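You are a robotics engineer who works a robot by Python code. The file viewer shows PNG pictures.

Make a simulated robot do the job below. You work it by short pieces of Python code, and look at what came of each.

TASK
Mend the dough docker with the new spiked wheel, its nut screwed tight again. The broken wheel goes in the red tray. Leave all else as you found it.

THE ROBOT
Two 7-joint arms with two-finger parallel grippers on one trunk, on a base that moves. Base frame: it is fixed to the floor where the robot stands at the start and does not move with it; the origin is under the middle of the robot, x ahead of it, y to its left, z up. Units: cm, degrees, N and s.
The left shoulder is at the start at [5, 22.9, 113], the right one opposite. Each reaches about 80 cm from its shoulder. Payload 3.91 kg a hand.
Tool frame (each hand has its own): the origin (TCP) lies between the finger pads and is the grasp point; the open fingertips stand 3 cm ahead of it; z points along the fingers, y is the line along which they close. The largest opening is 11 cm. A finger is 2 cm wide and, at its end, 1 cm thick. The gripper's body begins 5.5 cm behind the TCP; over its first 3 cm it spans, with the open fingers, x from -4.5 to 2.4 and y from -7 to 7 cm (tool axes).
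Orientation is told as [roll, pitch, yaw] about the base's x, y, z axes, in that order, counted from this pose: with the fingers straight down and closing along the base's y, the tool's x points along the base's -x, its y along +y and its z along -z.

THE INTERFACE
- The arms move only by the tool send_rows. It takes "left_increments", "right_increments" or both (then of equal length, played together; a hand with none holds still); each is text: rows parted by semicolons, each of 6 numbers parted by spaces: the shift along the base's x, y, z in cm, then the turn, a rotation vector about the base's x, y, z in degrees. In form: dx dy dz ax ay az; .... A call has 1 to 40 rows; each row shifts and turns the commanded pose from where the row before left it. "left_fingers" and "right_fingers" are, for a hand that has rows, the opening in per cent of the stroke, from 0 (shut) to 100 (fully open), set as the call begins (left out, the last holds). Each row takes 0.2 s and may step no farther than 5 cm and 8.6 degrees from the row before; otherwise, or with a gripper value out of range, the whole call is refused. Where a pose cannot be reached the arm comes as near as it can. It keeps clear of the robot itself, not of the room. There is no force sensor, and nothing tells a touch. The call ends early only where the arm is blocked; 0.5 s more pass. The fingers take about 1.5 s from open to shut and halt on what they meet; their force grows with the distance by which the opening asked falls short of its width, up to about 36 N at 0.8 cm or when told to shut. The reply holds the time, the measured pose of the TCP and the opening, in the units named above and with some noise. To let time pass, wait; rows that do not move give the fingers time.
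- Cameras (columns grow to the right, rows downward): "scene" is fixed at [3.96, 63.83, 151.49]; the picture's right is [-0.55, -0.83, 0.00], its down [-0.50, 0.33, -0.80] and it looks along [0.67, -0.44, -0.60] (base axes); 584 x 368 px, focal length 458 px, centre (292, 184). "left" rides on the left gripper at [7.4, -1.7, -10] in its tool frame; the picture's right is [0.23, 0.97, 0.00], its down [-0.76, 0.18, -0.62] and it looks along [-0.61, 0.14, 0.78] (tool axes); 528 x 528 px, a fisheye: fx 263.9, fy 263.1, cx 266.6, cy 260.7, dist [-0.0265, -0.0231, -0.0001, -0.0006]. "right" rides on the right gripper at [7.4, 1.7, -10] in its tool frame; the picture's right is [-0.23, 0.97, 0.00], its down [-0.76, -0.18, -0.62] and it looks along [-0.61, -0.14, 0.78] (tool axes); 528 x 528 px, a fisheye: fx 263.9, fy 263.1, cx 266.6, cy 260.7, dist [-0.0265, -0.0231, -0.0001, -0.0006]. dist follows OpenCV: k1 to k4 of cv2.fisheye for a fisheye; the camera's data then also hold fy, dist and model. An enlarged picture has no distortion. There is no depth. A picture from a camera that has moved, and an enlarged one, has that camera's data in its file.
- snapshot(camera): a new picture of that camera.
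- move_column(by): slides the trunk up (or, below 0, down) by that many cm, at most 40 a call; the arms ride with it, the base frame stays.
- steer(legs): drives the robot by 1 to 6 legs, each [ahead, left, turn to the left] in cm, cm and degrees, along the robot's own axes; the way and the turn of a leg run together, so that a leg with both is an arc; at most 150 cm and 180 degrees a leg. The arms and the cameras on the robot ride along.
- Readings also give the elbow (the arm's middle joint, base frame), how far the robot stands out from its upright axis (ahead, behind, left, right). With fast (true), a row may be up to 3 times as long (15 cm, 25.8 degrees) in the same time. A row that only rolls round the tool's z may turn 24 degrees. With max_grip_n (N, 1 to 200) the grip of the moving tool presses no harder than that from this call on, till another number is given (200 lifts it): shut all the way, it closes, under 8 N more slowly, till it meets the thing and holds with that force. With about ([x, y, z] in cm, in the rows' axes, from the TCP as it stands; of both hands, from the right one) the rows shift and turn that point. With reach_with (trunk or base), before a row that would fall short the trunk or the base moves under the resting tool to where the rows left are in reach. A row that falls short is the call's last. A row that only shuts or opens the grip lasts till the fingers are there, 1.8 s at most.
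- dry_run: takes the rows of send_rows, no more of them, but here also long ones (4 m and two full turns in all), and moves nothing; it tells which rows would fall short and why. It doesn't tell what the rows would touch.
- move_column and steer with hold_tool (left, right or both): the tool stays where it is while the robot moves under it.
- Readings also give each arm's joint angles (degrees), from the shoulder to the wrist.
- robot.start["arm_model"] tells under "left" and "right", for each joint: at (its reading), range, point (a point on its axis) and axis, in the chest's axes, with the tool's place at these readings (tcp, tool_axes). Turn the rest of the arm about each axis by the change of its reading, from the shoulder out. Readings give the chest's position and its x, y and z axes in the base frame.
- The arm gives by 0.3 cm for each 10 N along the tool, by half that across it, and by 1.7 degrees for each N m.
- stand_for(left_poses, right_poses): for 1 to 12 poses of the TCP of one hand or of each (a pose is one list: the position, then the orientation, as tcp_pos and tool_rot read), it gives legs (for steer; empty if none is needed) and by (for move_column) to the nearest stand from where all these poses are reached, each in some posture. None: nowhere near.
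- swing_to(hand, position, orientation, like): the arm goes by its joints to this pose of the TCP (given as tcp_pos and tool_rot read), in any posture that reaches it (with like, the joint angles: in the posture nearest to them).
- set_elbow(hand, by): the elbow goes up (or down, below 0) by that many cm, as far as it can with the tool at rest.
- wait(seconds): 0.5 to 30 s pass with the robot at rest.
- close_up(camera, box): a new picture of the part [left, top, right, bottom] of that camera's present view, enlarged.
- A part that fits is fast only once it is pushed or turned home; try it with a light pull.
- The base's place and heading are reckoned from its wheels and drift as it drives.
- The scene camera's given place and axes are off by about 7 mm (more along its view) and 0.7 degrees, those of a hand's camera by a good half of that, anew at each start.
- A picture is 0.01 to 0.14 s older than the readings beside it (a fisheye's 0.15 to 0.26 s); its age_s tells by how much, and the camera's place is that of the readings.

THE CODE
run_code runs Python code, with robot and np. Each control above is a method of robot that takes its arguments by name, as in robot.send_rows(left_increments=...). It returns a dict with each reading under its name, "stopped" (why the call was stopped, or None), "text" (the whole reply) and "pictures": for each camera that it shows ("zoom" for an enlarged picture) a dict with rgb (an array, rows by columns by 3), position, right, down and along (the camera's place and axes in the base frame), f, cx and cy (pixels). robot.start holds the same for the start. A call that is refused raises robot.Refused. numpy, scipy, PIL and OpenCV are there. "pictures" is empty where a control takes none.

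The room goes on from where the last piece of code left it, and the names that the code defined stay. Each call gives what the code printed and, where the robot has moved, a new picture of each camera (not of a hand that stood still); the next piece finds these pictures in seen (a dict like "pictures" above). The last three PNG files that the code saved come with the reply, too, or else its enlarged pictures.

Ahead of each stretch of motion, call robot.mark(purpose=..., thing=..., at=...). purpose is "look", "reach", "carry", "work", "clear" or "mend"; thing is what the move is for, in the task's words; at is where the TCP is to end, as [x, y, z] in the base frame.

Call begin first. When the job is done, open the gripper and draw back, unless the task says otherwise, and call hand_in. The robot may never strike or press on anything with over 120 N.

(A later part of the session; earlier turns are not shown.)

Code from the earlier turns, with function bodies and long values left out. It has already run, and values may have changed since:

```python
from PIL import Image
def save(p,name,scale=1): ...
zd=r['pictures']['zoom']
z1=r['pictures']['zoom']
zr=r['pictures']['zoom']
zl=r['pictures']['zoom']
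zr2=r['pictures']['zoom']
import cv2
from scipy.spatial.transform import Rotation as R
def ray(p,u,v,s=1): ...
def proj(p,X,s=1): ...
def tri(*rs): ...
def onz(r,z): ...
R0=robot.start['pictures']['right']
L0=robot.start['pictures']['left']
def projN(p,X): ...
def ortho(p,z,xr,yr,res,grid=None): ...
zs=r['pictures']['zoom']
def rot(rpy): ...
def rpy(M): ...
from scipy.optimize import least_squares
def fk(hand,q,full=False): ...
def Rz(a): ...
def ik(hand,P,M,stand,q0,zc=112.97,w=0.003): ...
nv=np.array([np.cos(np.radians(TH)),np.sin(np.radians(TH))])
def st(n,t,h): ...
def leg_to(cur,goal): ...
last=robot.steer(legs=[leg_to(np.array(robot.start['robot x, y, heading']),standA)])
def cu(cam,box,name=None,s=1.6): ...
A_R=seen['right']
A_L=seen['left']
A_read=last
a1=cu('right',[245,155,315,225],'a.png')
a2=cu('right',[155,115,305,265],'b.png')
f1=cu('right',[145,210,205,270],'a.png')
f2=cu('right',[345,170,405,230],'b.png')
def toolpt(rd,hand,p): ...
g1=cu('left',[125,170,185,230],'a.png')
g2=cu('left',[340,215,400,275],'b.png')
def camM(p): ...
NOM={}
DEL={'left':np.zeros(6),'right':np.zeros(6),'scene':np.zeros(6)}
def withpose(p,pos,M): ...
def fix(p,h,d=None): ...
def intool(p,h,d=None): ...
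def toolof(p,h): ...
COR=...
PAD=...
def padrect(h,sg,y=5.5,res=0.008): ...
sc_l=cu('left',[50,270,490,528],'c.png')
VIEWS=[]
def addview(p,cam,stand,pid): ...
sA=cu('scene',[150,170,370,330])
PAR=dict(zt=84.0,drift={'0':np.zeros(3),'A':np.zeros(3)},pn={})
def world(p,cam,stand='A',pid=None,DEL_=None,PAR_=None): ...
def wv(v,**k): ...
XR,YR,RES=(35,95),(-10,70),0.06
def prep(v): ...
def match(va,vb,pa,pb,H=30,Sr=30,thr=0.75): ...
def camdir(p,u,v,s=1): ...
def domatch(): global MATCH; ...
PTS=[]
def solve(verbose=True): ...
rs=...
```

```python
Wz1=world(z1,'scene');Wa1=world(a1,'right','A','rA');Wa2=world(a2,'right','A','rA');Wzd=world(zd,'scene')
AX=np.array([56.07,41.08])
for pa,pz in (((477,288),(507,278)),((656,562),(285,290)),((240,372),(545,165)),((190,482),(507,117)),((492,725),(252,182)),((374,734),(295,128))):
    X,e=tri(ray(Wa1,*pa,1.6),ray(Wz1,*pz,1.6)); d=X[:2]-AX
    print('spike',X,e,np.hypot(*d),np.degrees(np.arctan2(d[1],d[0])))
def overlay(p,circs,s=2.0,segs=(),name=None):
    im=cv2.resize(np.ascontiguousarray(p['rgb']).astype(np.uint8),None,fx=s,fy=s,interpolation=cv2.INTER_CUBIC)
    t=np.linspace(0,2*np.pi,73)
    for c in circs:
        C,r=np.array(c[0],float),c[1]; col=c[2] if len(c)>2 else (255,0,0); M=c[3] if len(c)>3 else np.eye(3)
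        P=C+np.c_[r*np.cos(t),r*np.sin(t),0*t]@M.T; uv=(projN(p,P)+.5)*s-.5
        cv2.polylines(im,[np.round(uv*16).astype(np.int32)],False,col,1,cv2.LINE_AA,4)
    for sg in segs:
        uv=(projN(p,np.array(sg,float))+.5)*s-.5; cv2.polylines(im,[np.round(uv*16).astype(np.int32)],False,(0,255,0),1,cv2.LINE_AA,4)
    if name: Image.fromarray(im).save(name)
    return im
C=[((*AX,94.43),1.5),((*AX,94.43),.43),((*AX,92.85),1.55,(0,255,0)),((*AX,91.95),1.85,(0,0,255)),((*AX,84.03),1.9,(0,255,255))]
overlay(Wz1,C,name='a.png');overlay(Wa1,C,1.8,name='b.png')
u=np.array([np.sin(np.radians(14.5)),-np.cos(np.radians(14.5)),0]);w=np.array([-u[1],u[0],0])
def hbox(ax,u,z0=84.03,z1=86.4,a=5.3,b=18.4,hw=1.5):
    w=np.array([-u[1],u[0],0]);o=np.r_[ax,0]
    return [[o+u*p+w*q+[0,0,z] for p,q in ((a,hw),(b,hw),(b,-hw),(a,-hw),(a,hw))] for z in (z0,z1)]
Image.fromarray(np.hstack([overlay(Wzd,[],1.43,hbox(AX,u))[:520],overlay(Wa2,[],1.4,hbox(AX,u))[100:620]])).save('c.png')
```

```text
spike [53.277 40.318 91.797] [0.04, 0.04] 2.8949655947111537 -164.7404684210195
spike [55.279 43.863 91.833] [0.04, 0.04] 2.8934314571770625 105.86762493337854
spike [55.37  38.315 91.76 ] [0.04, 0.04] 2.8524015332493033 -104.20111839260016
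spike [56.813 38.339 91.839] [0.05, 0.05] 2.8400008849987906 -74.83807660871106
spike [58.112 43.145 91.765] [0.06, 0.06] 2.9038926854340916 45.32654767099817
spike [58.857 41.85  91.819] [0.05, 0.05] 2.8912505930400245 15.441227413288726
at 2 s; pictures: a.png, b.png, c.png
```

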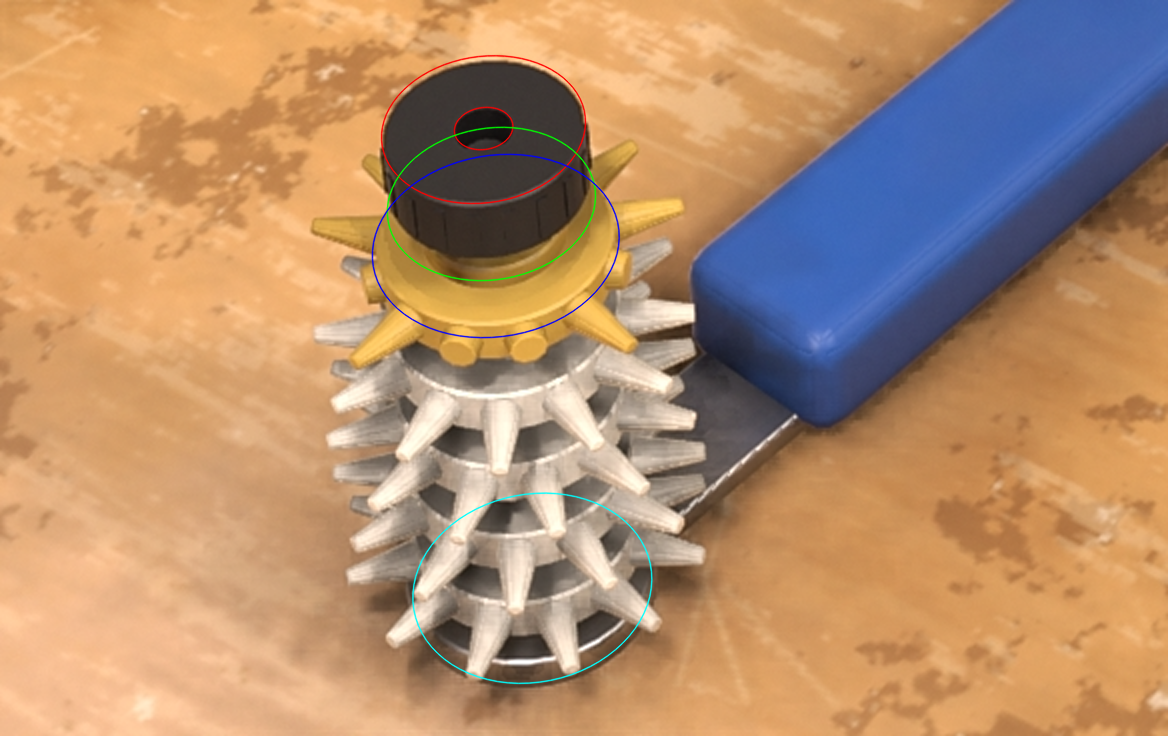

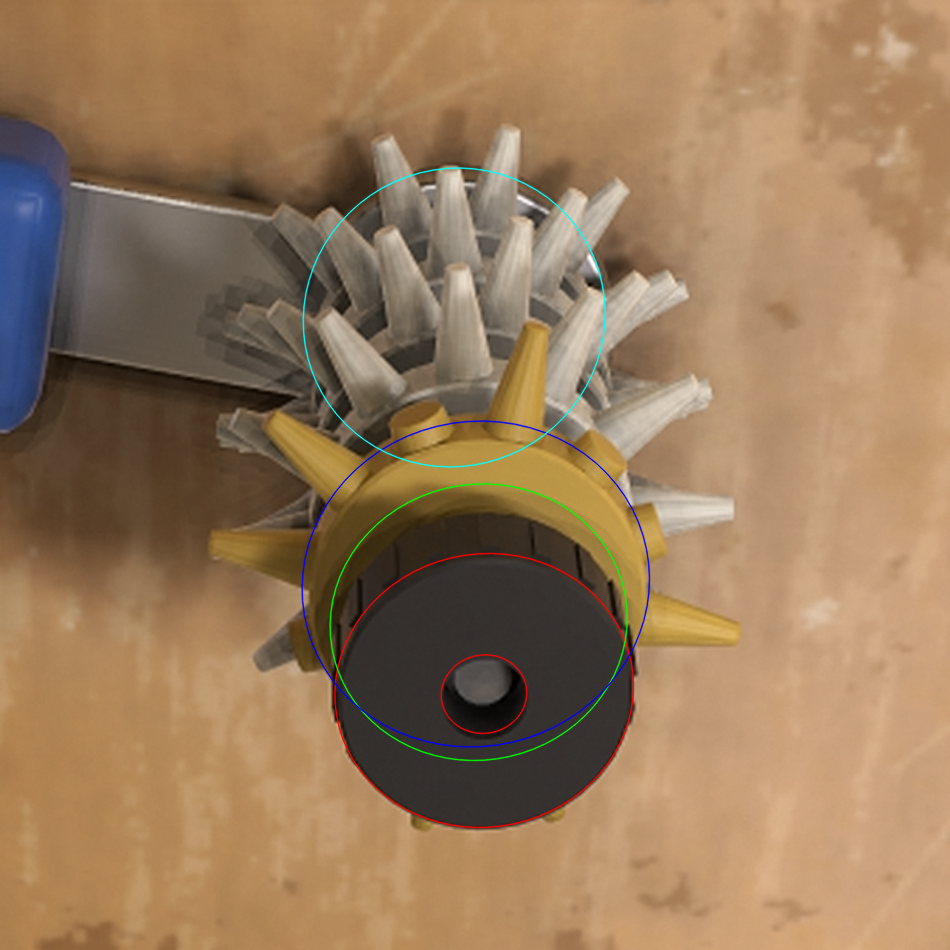

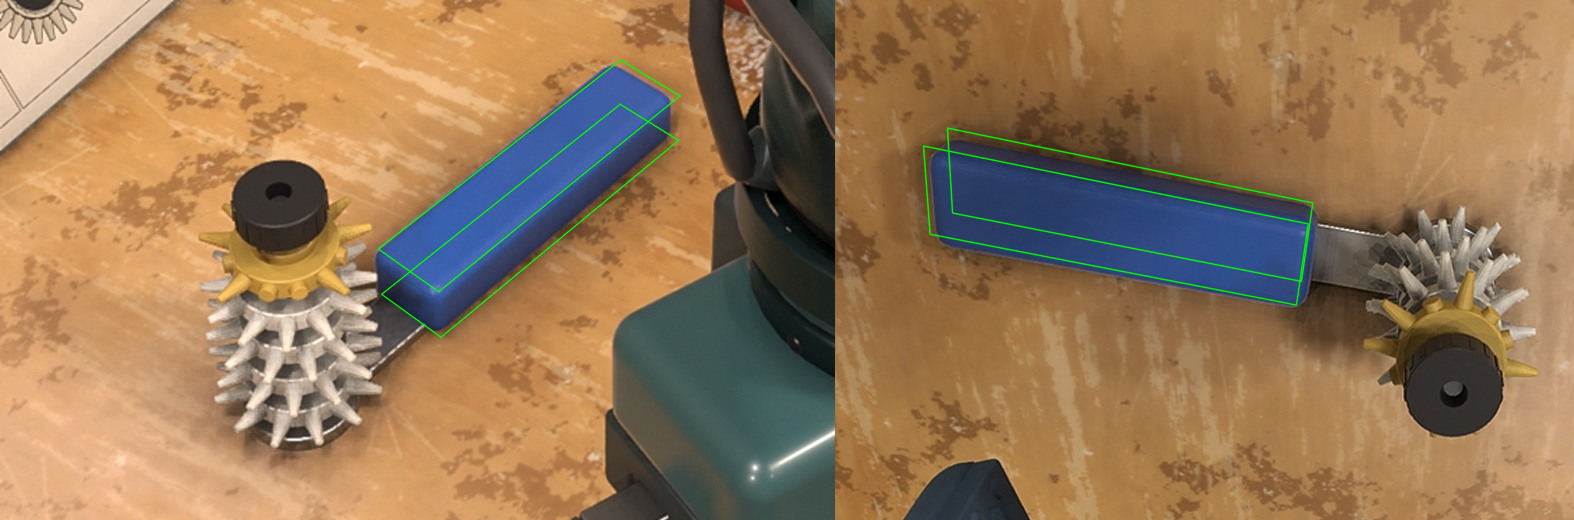

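```python
from scipy.interpolate import PchipInterpolator, CubicSpline
def ease(n,a=0.25):
    t=(np.arange(n)+.5)/n; v=np.minimum(1,np.minimum(t,1-t)/a); v=np.maximum(v,0.15); s=np.r_[0,np.cumsum(v)]; return s/s[-1]
def poses(wps,n,knots=None,a=0.25):
    W=np.array(wps,float)
    if knots is None:
        d=np.maximum(np.linalg.norm(np.diff(W[:,:3],axis=0),axis=1)/5,np.linalg.norm(np.diff(W[:,3:],axis=0),axis=1)/8.6)+1e-6
        knots=np.r_[0,np.cumsum(d)]/d.sum()
    return PchipInterpolator(knots,W)(ease(n,a))
def rows_of(PS):
    out=[]
    for p,q in zip(PS[:-1],PS[1:]):
        out.append(np.r_[q[:3]-p[:3],R.from_matrix(rot(q[3:])@rot(p[3:]).T).as_rotvec(degrees=True)])
    return np.array(out)
def txt(rows): return '; '.join(' '.join(f'{x:.4f}' for x in r) for r in rows)
def lim(rows): return np.linalg.norm(rows[:,:3],axis=1).max(),np.linalg.norm(rows[:,3:],axis=1).max()
def meas(rd,h): return np.r_[rd[h+'_tcp_pos'],rd[h+'_tool_rot']]
CMD={h:meas(last,h) for h in ('left','right')}
CMD['right'][2]=113.95; CMD['left'][2]=106.05
HA=15.5; u=np.array([np.sin(np.radians(HA)),-np.cos(np.radians(HA)),0])
HG=np.r_[np.r_[AX,0]+u*14.5+[0,0,87.1],0,40,HA-90]
HP=HG.copy(); HP[:3]+=u*2+[0,0,6]
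PR=poses([CMD['right'],HP],22); 
PL=poses([CMD['left'],[50,46,107,0,0,-105]],22)
rl,rr=rows_of(PL),rows_of(PR); print(lim(rl),lim(rr),HG,HP)
print(robot.dry_run(left_increments=txt(rl),right_increments=txt(rr))['text'])
```

```text
(np.float64(2.2095383438726386), np.float64(8.61156782625983)) (np.float64(1.5479784749805925), np.float64(7.200743982748965)) [ 59.945  27.107  87.1     0.     40.    -74.5  ] [ 60.479  25.18   93.1     0.     40.    -74.5  ]
every row is in reach
at 2 s; pictures: scene
```

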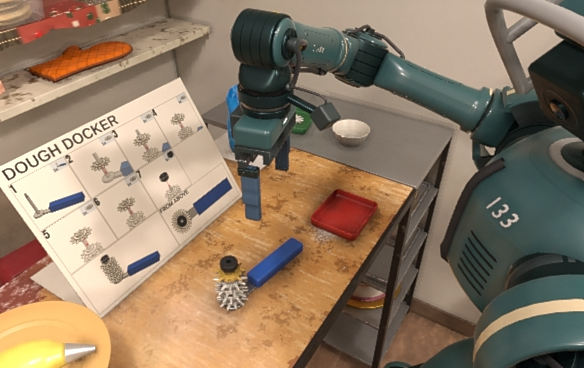

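```python
def go(left=None,right=None,n=10,lf=None,rf=None,knl=None,knr=None,a=0.25,dry=False,quiet=False,**kw):
    global last
    args=dict(kw); new={}
    for h,wp,fi,kn in (('left',left,lf,knl),('right',right,rf,knr)):
        if wp is None: continue
        wp=np.atleast_2d(np.array(wp,float)); PS=poses(np.vstack([CMD[h],wp]),n,kn,a); rw=rows_of(PS)
        args[h+'_increments']=txt(rw); new[h]=PS[-1]
        if fi is not None and not dry: args[h+'_fingers']=fi
        if dry: print(h,lim(rw))
    if dry:
        print(robot.dry_run(**{k:v for k,v in args.items() if k.endswith('increments')})['text']); return
    last=robot.send_rows(**args); CMD.update(new)
    if last['stopped']: print('STOPPED',last['stopped'],last['text'])
    if not quiet:
        for h in new: print(h,'cmd',CMD[h],'meas',meas(last,h),'open',last[h+'_opening'],'q',last[h+'_joint angles'])
    return last
robot.mark(purpose="reach",thing="dough docker's handle and nut",at=[float(x) for x in HP[:3]])
go(left=[50,46,107,0,0,-105],right=HP,n=23,lf=55,rf=55); print(last['text'])
```

```text
left cmd [  50.   46.  107.    0.    0. -105.] meas [  49.88   46.04  106.94   -0.2     0.   -104.8 ] open 6.03 q [107.4, 27.1, -90.9, 88.9, 105.6, -97.4, -80.8]
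right cmd [ 60.479  25.18   93.1     0.     40.    -74.5  ] meas [ 60.34  25.13  93.     0.1   40.   -74.4 ] open 6.03 q [83.3, 61.5, -93.2, 121.5, -91.6, 44.3, -9.2]
t: 9.9
left_tcp_pos: [49.88, 46.04, 106.94]
left_tool_rot: [-0.2, 0.0, -104.8]
left_opening: 6.03
left_joint angles: [107.4, 27.1, -90.9, 88.9, 105.6, -97.4, -80.8]
left_elbow: [22.12, 56.4, 121.53]
right_tcp_pos: [60.34, 25.13, 93.0]
right_tool_rot: [0.1, 40.0, -74.4]
right_opening: 6.03
right_joint angles: [83.3, 61.5, -93.2, 121.5, -91.6, 44.3, -9.2]
right_elbow: [66.17, -16.18, 111.35]
left joints allow a turn about the tool's z of: [90.0, -280.0]
right joints allow a turn about the tool's z of: [180.0, -160.0]
trunk travel left (down, up): [-35.0, 15.3]
robot x, y, heading: [19.31, 8.69, 38.5]
stands out: [54.8, 29.5, 41.3, 55.3]
chest position: [19.02, 8.72, 113.1]
chest axes: [[0.7812, 0.6242, 0.0], [-0.6242, 0.7812, 0.0], [0.0, 0.0, 1.0]]
at 10 s; pictures: scene, right, left
```

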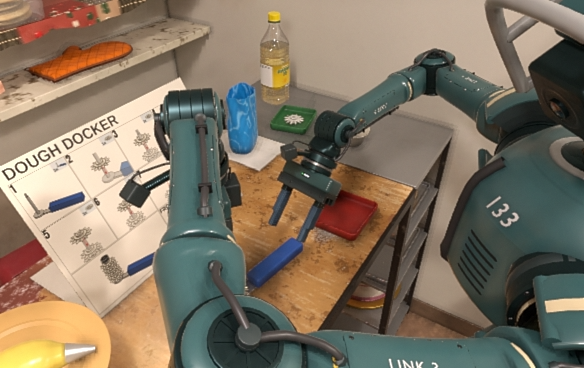

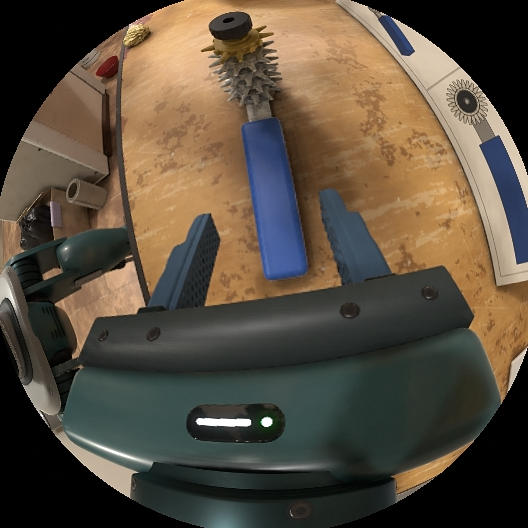

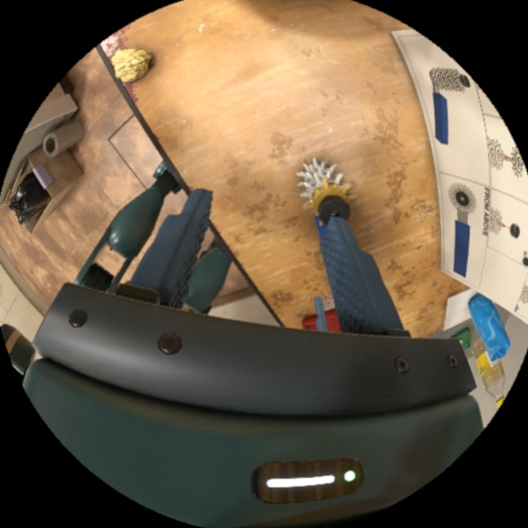

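```python
r1=cu('right',[195,105,345,285]); r1b=cu('right',[190,5,290,105]); r1w=cu('right',[140,60,420,300])
l1=cu('left',[285,150,375,240]); l1w=cu('left',[200,60,440,300])
addview(r1w,'right','A','r1');addview(l1w,'left','A','l1')
domatch();solve()
C=[((*AX,94.43),1.5),((*AX,94.43),.43),((*AX,93.25),1.5,(0,255,0)),((*AX,92.12),1.8,(0,0,255))]
overlay(world(r1,'right','A','r1'),[],1.7,hbox(AX,u,a=5.1,b=18.1),name='a.png')
overlay(world(r1b,'right','A','r1'),C,1.7,name='b.png')
overlay(world(l1,'left','A','l1'),C,1.7,name='c.png');
```

```text
[(0, 2, 22), (0, 3, 9), (0, 4, 12), (0, 5, 12), (0, 6, 32), (0, 7, 7), (0, 8, 60), (0, 9, 21), (0, 10, 31), (0, 11, 48), (1, 2, 26), (1, 4, 8), (1, 5, 20), (1, 6, 26), (1, 7, 27), (1, 8, 18), (1, 9, 22), (1, 10, 31), (1, 11, 65), (2, 4, 22), (2, 5, 57), (2, 6, 20), (2, 7, 33), (2, 8, 13), (2, 9, 28), (2, 10, 37), (2, 11, 64), (3, 8, 11), (4, 6, 9), (4, 7, 7), (4, 8, 7), (4, 9, 21), (4, 10, 17), (4, 11, 21), (5, 6, 7), (5, 7, 24), (5, 8, 7), (5, 9, 27), (5, 10, 21), (5, 11, 45), (6, 9, 13), (6, 10, 27), (6, 11, 31), (7, 9, 17), (7, 10, 19), (7, 11, 38), (8, 9, 15), (8, 10, 13), (8, 11, 26), (9, 10, 24), (9, 11, 45), (10, 11, 52)]
rms 0.5569351869680849 zt 84.08696538767765 0.04762045022609789
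left [-0.195 -0.088  1.453 -0.457 -0.006  0.01 ] [0.017 0.015 0.016 0.053 0.057 0.047]
right [ 0.086  0.345  0.222 -0.035 -0.272 -0.497] [0.016 0.016 0.019 0.054 0.051 0.05 ]
scene [-0.311 -0.262  2.094  0.132  0.881  0.209] [0.066 0.057 0.077 0.03  0.05  0.037]
{'A': array([0., 0., 0.]), '0': array([ 0.627, -0.18 , -1.025])}
{'l0': array([-0.014, -0.009,  0.056,  0.046,  0.1  , -0.033]), 'l1': array([ 0.046,  0.037, -0.022, -0.067, -0.059,  0.173]), 'lA': array([ 0.036, -0.02 ,  0.07 , -0.032, -0.106, -0.159]), 'r0': array([ 0.018,  0.008, -0.102,  0.095,  0.014, -0.005]), 'r1': array([-0.004,  0.004,  0.   ,  0.04 , -0.009,  0.168]), 'rA': array([-0.086, -0.02 , -0.002,  0.013,  0.005, -0.138])}
at 10 s; pictures: a.png, b.png, c.png
```

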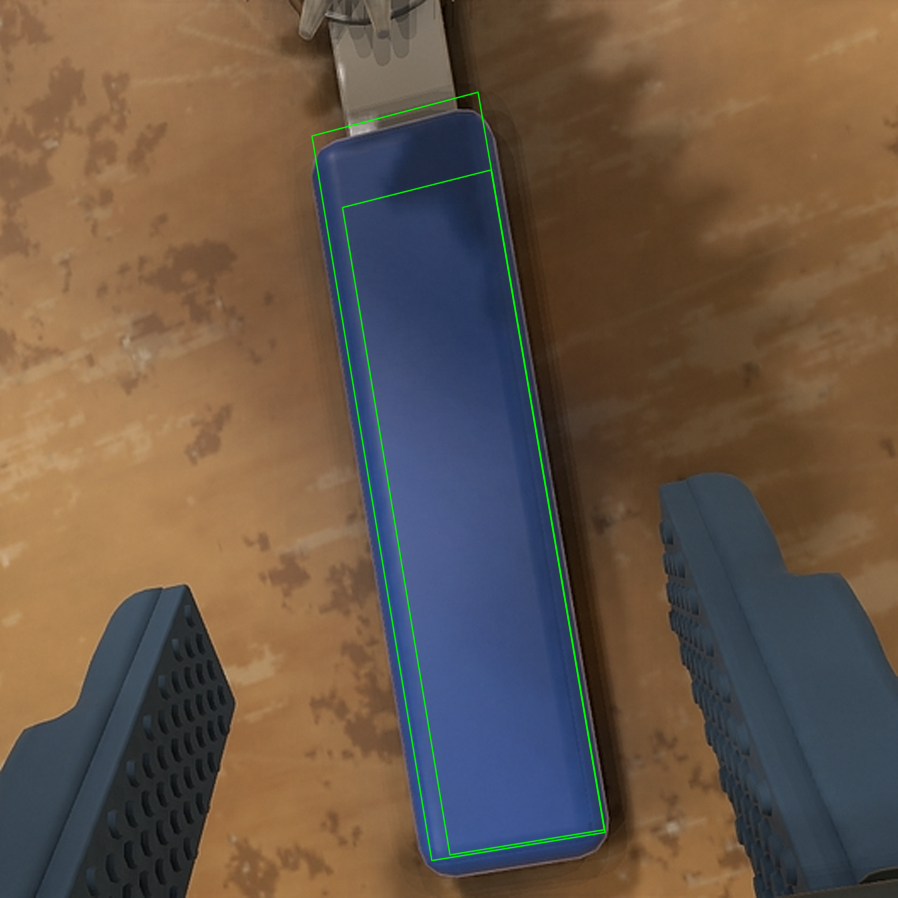

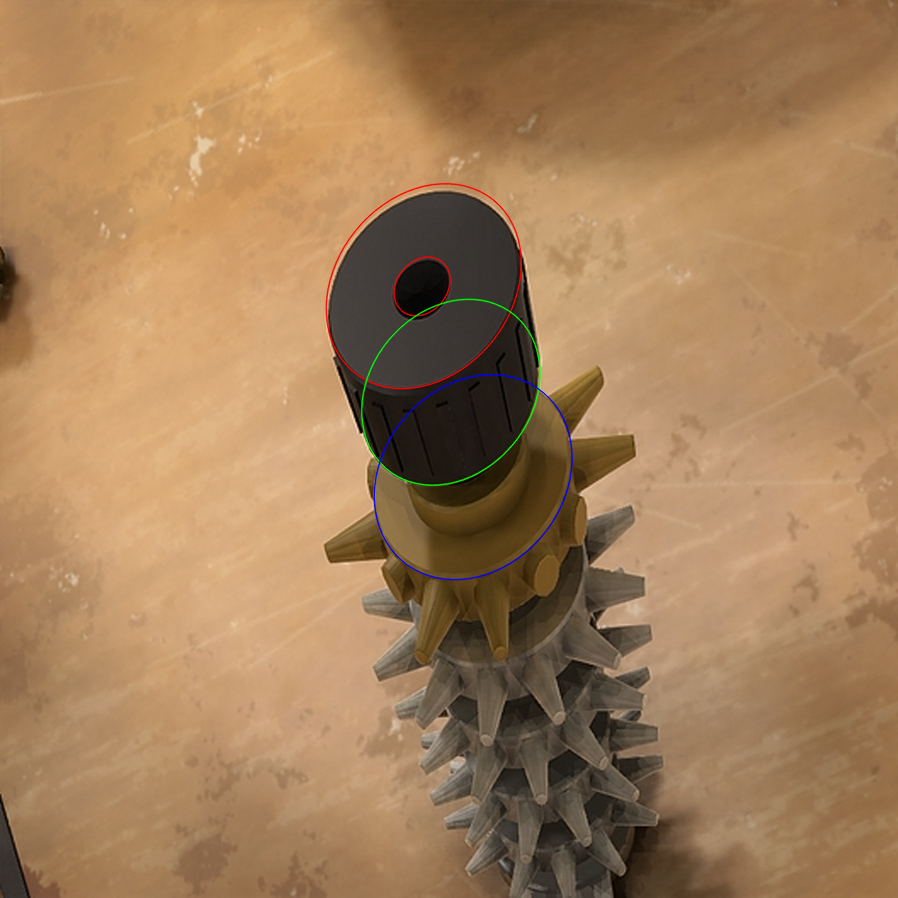

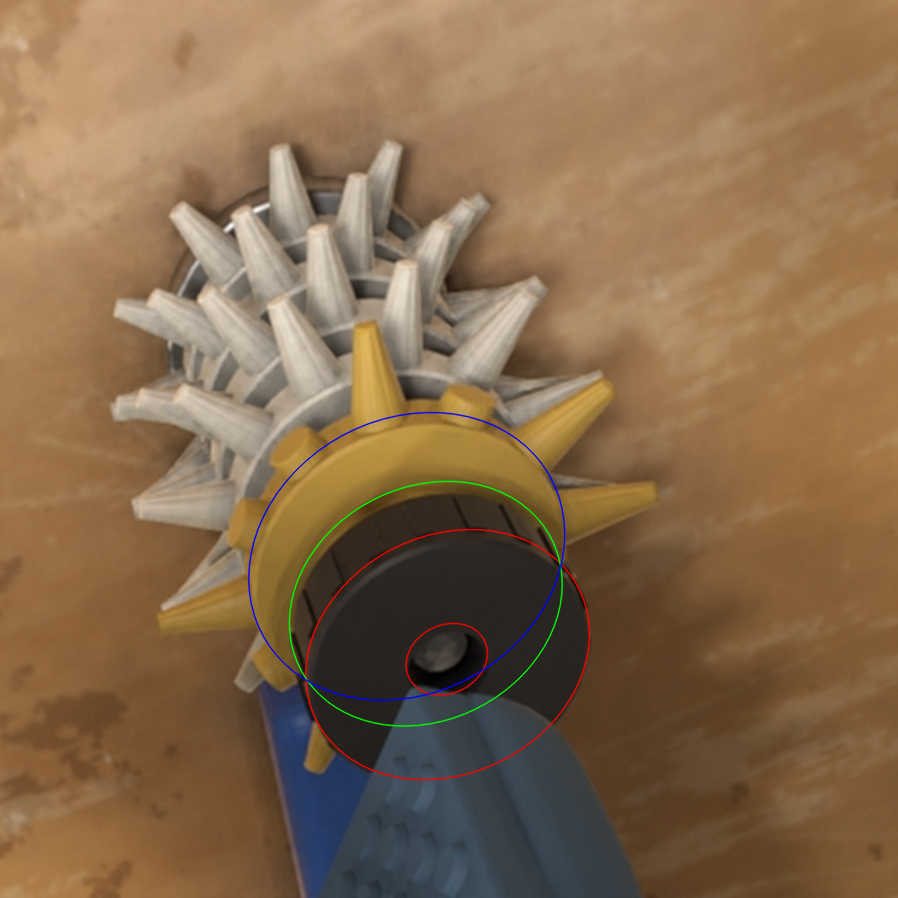

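```python
def truepose(p,h,stand='A',pid=None):
    w=world(p,h,stand,pid); t=intool(p,h); M=camM(w)@camM(t).T
    return np.r_[w['position']-M@t['position'],rpy(M)]
print(truepose(r1,'right','A','r1'),truepose(l1,'left','A','l1'))
CMD['right'][:3]+=[-0.1,-0.03,-0.05]; CMD['left'][:3]+=[-0.07,0.03,-0.03]
robot.mark(purpose="reach",thing="dough docker's handle and nut",at=[float(x) for x in HG[:3]])
go(left=[*AX,100.5,0,0,-192],right=HG,n=15)
```

```text
[ 60.274  25.066  93.151   0.156  39.941 -74.239] [  50.017   45.984  106.875   -0.231   -0.186 -104.798]
left cmd [  56.07   41.08  100.5     0.      0.   -192.  ] meas [ 56.15  41.01 100.46   0.1    0.   168.1 ] open 6.03 q [97.0, 14.2, -88.7, 80.2, 96.3, -94.1, -164.3]
right cmd [ 59.945  27.107  87.1     0.     40.    -74.5  ] meas [ 59.94  27.2   87.12   0.1   40.   -74.4 ] open 6.03 q [76.1, 55.8, -96.1, 116.2, -100.5, 38.0, -7.0]
at 13 s; pictures: scene, right, left
```

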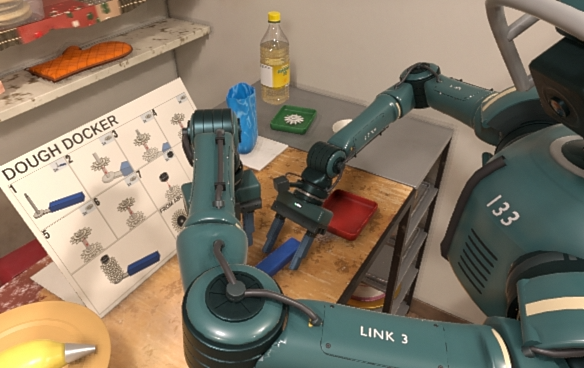

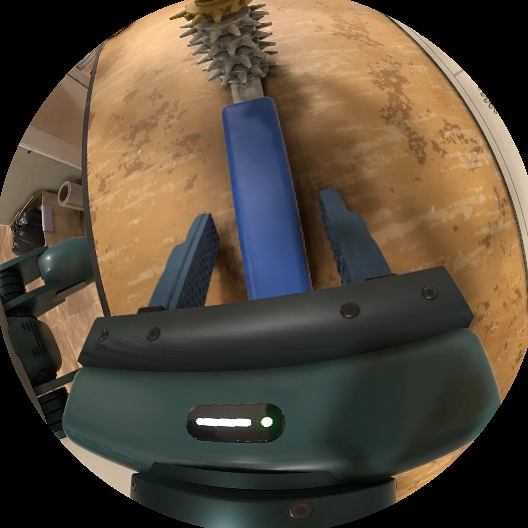

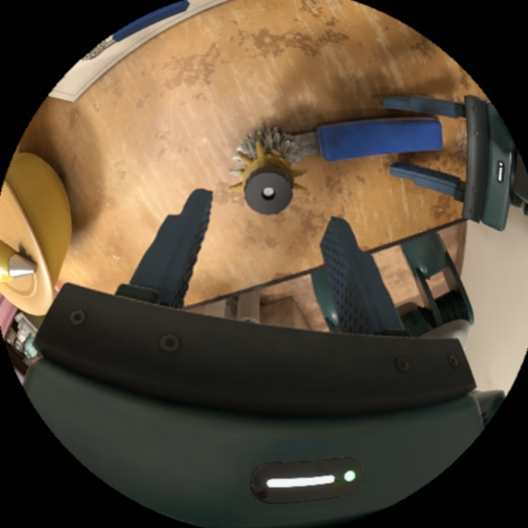

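```python
l2w=cu('left',[130,30,400,250]); l2pre=cu('left',[222,130,314,222])
addview(l2w,'left','A','l2')
robot.mark(purpose="work",thing="hold the dough docker's handle",at=[float(x) for x in HG[:3]])
last=robot.send_rows(right_increments="0 0 0 0 0 0",right_fingers=0); print(meas(last,'right'),last['right_opening'],meas(last,'left'))
l2=cu('left',[222,130,314,222])
domatch();solve()
overlay(world(l2pre,'left','A','l2'),C,1.7,name='a.png')
overlay(world(l2,'left','A'),C,1.7,name='b.png')
print(truepose(l2pre,'left','A','l2'),truepose(l2,'left'))
rr_=cu('right',[170,0,290,80],'c.png')
```

```text
[ 59.94  27.21  87.12   0.1   40.   -74.4 ] 3.38 [ 56.13  41.02 100.48   0.     0.   168.2 ]
[(0, 2, 20), (0, 3, 8), (0, 4, 12), (0, 5, 12), (0, 6, 31), (0, 7, 6), (0, 8, 58), (0, 9, 21), (0, 10, 30), (0, 11, 48), (0, 12, 27), (1, 2, 26), (1, 4, 7), (1, 5, 20), (1, 6, 27), (1, 7, 27), (1, 8, 19), (1, 9, 23), (1, 10, 31), (1, 11, 66), (1, 12, 35), (2, 4, 22), (2, 5, 57), (2, 6, 20), (2, 7, 34), (2, 8, 13), (2, 9, 28), (2, 10, 37), (2, 11, 64), (2, 12, 36), (3, 8, 10), (4, 6, 9), (4, 7, 7), (4, 8, 7), (4, 9, 21), (4, 10, 16), (4, 11, 21), (4, 12, 6), (5, 6, 8), (5, 7, 24), (5, 8, 6), (5, 9, 27), (5, 10, 22), (5, 11, 45), (5, 12, 21), (6, 9, 12), (6, 10, 27), (6, 11, 31), (6, 12, 20), (7, 9, 17), (7, 10, 19), (7, 11, 38), (7, 12, 27), (8, 9, 14), (8, 10, 12), (8, 11, 25), (8, 12, 13), (9, 10, 25), (9, 11, 42), (9, 12, 17), (10, 11, 52), (10, 12, 35), (11, 12, 58)]
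rms 0.5451334560132267 zt 84.09249565637242 0.04331429150396095
left [-0.196 -0.072  1.457 -0.389 -0.006  0.028] [0.015 0.013 0.016 0.046 0.051 0.044]
right [ 0.087  0.349  0.222 -0.022 -0.275 -0.504] [0.016 0.016 0.018 0.052 0.05  0.049]
scene [-0.296 -0.263  2.112  0.136  0.876  0.201] [0.064 0.052 0.074 0.027 0.047 0.035]
{'A': array([0., 0., 0.]), '0': array([ 0.638, -0.178, -1.017])}
{'l0': array([-0.01 , -0.002,  0.073,  0.016,  0.076, -0.025]), 'l1': array([ 0.041,  0.032, -0.028, -0.129, -0.052,  0.198]), 'l2': array([-0.021,  0.032, -0.005, -0.046, -0.111, -0.061]), 'lA': array([ 0.049, -0.027,  0.056, -0.015, -0.147, -0.154]), 'r0': array([ 0.014,  0.001, -0.093,  0.089,  0.009, -0.006]), 'r1': array([ 0.001, -0.005, -0.005,  0.039, -0.001,  0.176]), 'rA': array([-0.079, -0.03 ,  0.001,  0.017,  0.007, -0.136])}
[ 56.066  40.926 100.474   0.07    0.043 167.988] [ 56.053  40.905 100.509   0.018  -0.065 168.15 ]
at 14 s; pictures: scene, right, a.png, b.png, c.png
```

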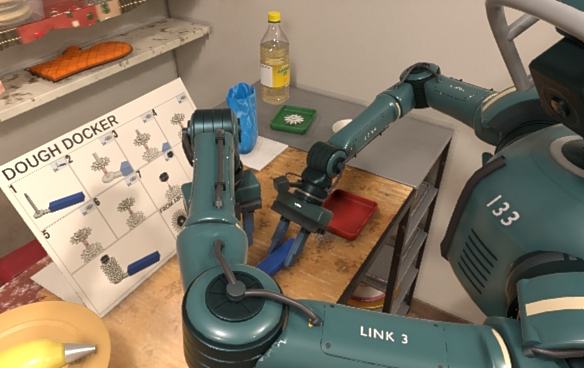

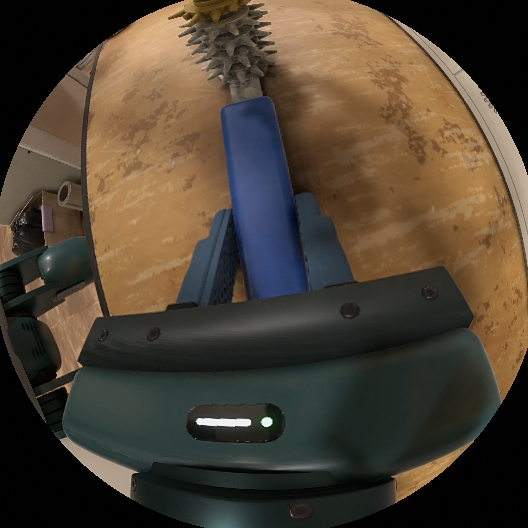

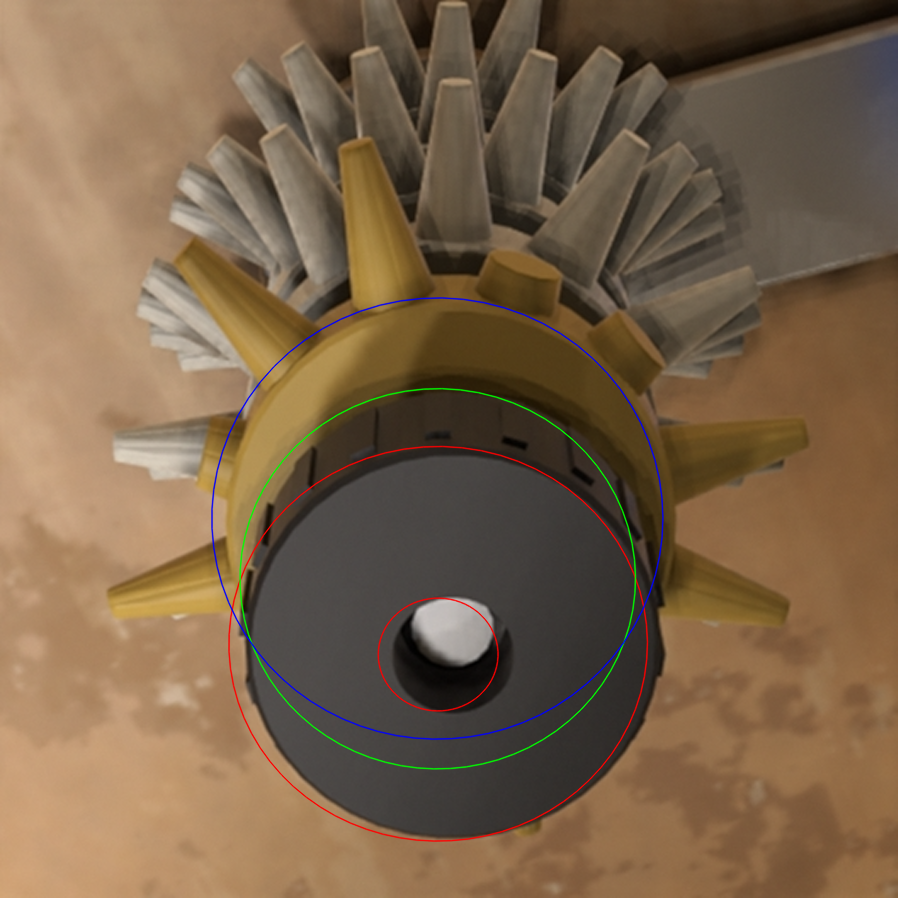

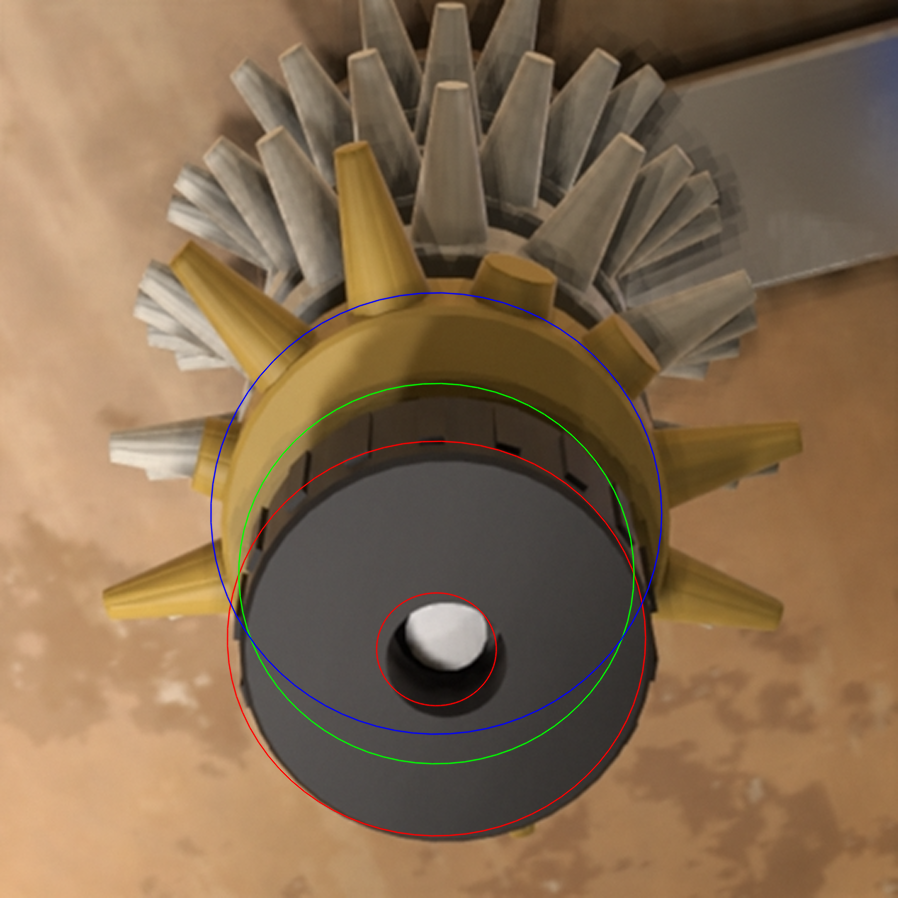

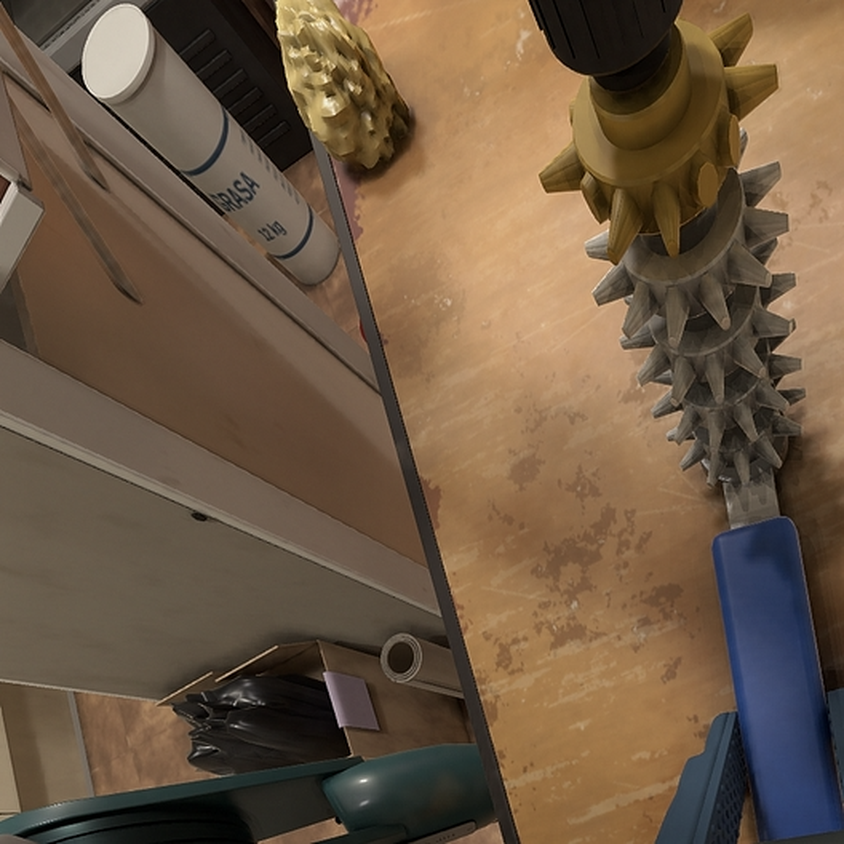

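```python
def ontoolz(p,h,u_,v_,s,z):
    o,d=ray(intool(p,h),u_,v_,s); return o+d*(z-o[2])/d[2]
t=ontoolz(l2,'left',447,659,1.7,100.49-94.45); print('nut in tool',t)
off=rot(CMD['left'][3:])@np.r_[t[:2],0]; print(off)
NUT=CMD['left'][:2]+off[:2]; print('nut in left cmd coordinates',NUT)
robot.mark(purpose="reach",thing="nut",at=[float(NUT[0]),float(NUT[1]),95.85])
go(left=[*NUT,95.85,0,0,-196],n=7,lf=42)
l3=cu('left',[200,140,340,280]); T=intool(l3,'left')
overlay(T,[((0,0,95.85-94.45),1.5),((0,0,95.85-94.45),.43)],1.7,name='a.png');
```

```text
nut in tool [-0.045 -0.087  6.04 ]
[-0.026  0.095  0.   ]
nut in left cmd coordinates [56.044 41.175]
left cmd [  56.044   41.175   95.85     0.       0.    -196.   ] meas [ 56.19  41.24  95.9    0.     0.   164.2 ] open 4.65 q [93.8, 14.9, -92.0, 81.3, 93.8, -89.6, -168.1]
at 16 s; pictures: scene, left, a.png
```

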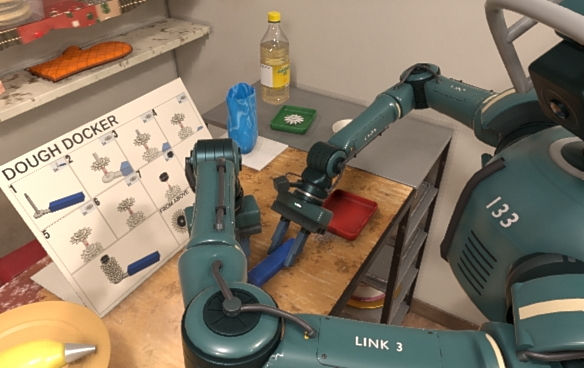

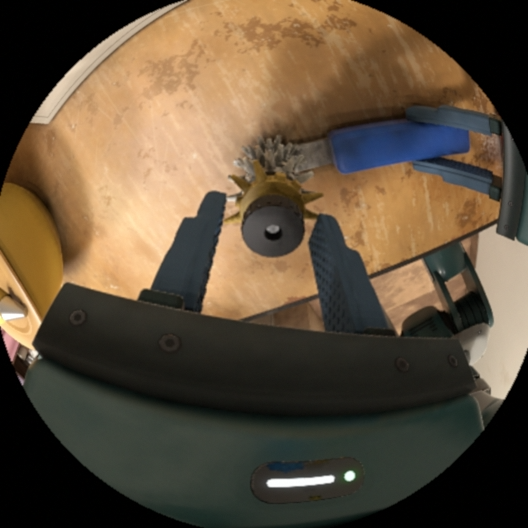

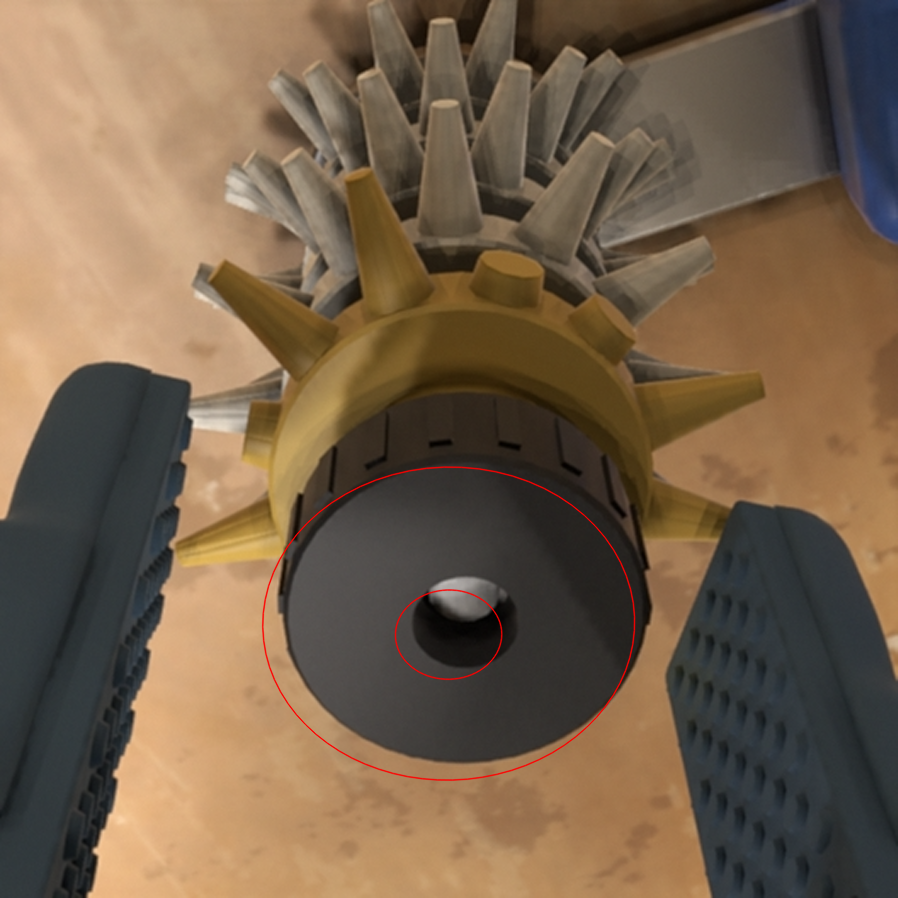

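```python
robot.mark(purpose="work",thing="unscrew the nut",at=[56.05,41.09,95.85])
go(left=[56.03,41.08,95.85,0,0,-196],n=1,lf=0)
last=robot.send_rows(left_increments="0 0 0 0 0 0") if last['left_opening']>3.2 else last
print(meas(last,'left'),last['left_opening'])
l4=cu('left',[200,140,340,280]); T=intool(l4,'left')
overlay(T,[((0,0,95.85-94.45),1.5),((0,0,95.85-94.45),.43)],1.7,name='a.png')
r4=cu('right',[200,0,290,60],'b.png'); print({a:b for a,b in r4.items() if a!='rgb'})
```

```text
left cmd [  56.03   41.08   95.85    0.      0.   -196.  ] meas [ 56.18  41.05  95.83   0.     0.   164.3 ] open 2.77 q [93.7, 14.7, -91.9, 81.3, 93.8, -89.6, -167.8]
[ 56.18  41.05  95.83   0.     0.   164.3 ] 2.77
{'position': array([61.83, 26.93, 99.56]), 'right': array([ 0.985,  0.093, -0.144]), 'down': array([ 0.093, -0.996, -0.011]), 'along': array([-0.144, -0.002, -0.99 ]), 'f': 597.2, 'cx': 359.7, 'cy': 1124.0, 'age_s': 0.158}
at 17 s; pictures: scene, left, a.png, b.png
```

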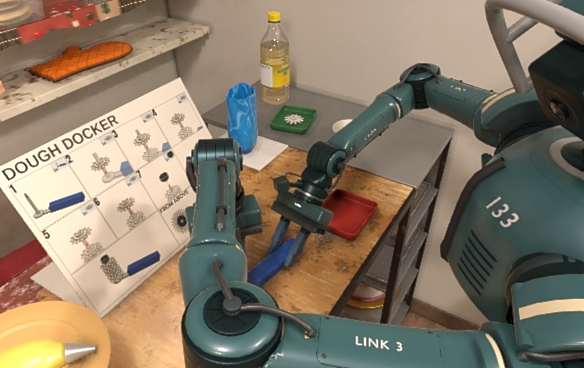

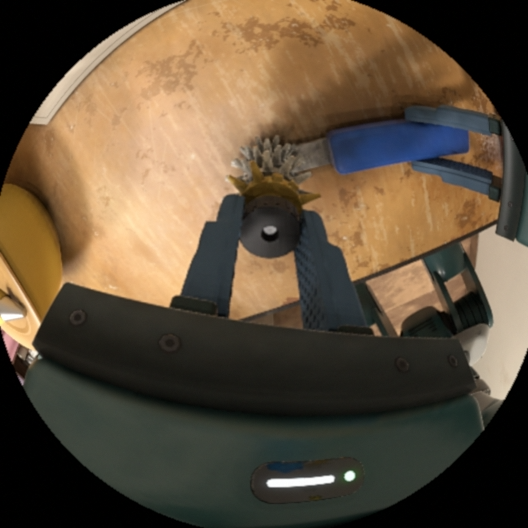

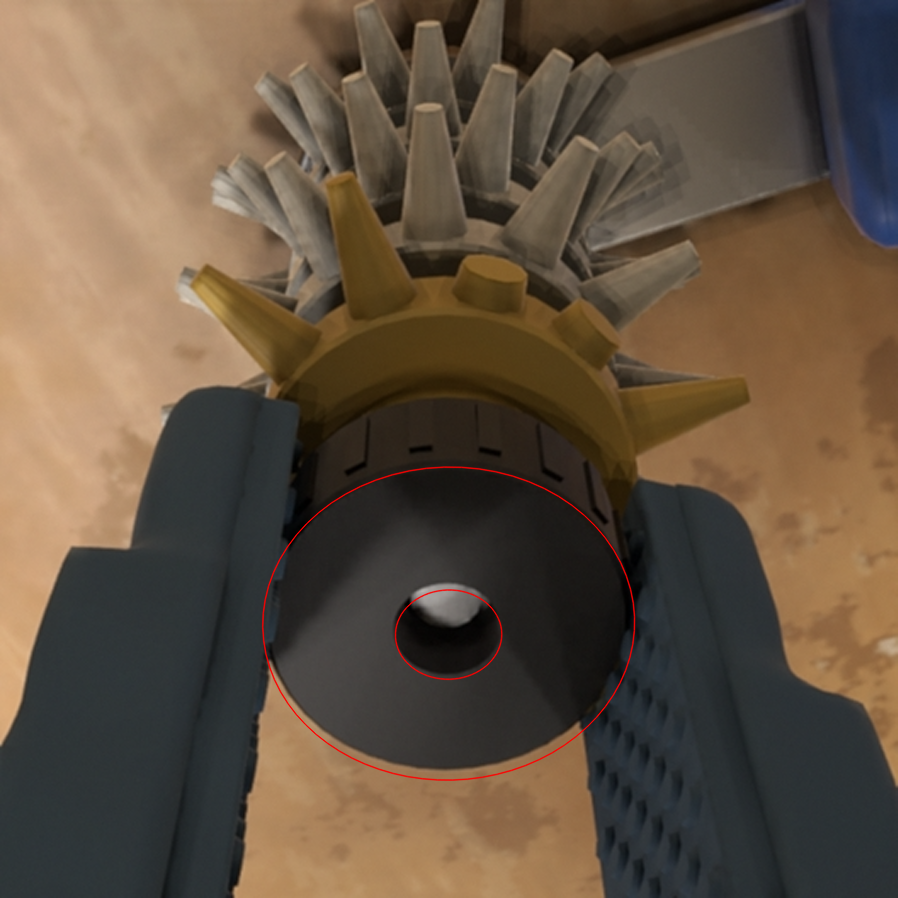

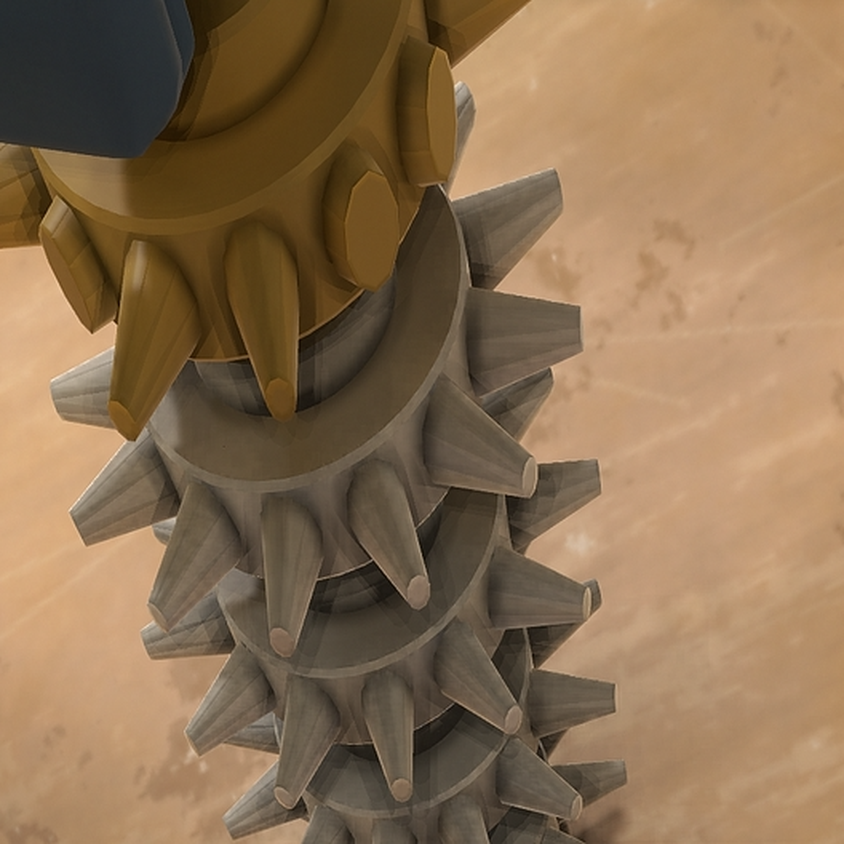

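```python
robot.mark(purpose="work",thing="unscrew the nut",at=[56.03,41.08,96.05])
try:
    go(left=[56.03,41.08,96.05,0,0,138],n=20)
except robot.Refused as e:
    print('refused',e)
print(last['text'])
l5=cu('left',[200,140,340,280]); T=intool(l5,'left')
overlay(T,[((0,0,95.85-94.45),1.5),((0,0,95.85-94.45),.43)],1.7,name='a.png')
r5=cu('right',[170,0,290,80],'b.png')
```

```text
left cmd [ 56.03  41.08  96.05   0.     0.   138.  ] meas [ 56.02  41.04  96.04   0.     0.   138.2 ] open 2.69 q [102.0, 13.5, -103.8, 81.4, 103.3, -81.1, 165.0]
t: 21.1
left_tcp_pos: [56.02, 41.04, 96.04]
left_tool_rot: [0.0, 0.0, 138.2]
left_opening: 2.69
left_joint angles: [102.0, 13.5, -103.8, 81.4, 103.3, -81.1, 165.0]
left_elbow: [28.81, 52.64, 118.94]
right_tcp_pos: [59.91, 27.2, 87.12]
right_tool_rot: [0.1, 40.0, -74.4]
right_opening: 3.37
right_joint angles: [77.2, 55.7, -97.4, 116.3, -100.3, 37.4, -6.9]
right_elbow: [67.09, -13.52, 108.66]
left joints allow a turn about the tool's z of: [330.0, -10.0]
trunk travel left (down, up): [-35.0, 15.3]
robot x, y, heading: [19.31, 8.69, 38.5]
stands out: [55.1, 29.5, 34.8, 53.7]
chest position: [18.94, 8.78, 113.27]
chest axes: [[0.7812, 0.6242, 0.0], [-0.6242, 0.7812, 0.0], [0.0, 0.0, 1.0]]
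at 21 s; pictures: scene, left, a.png, b.png
```

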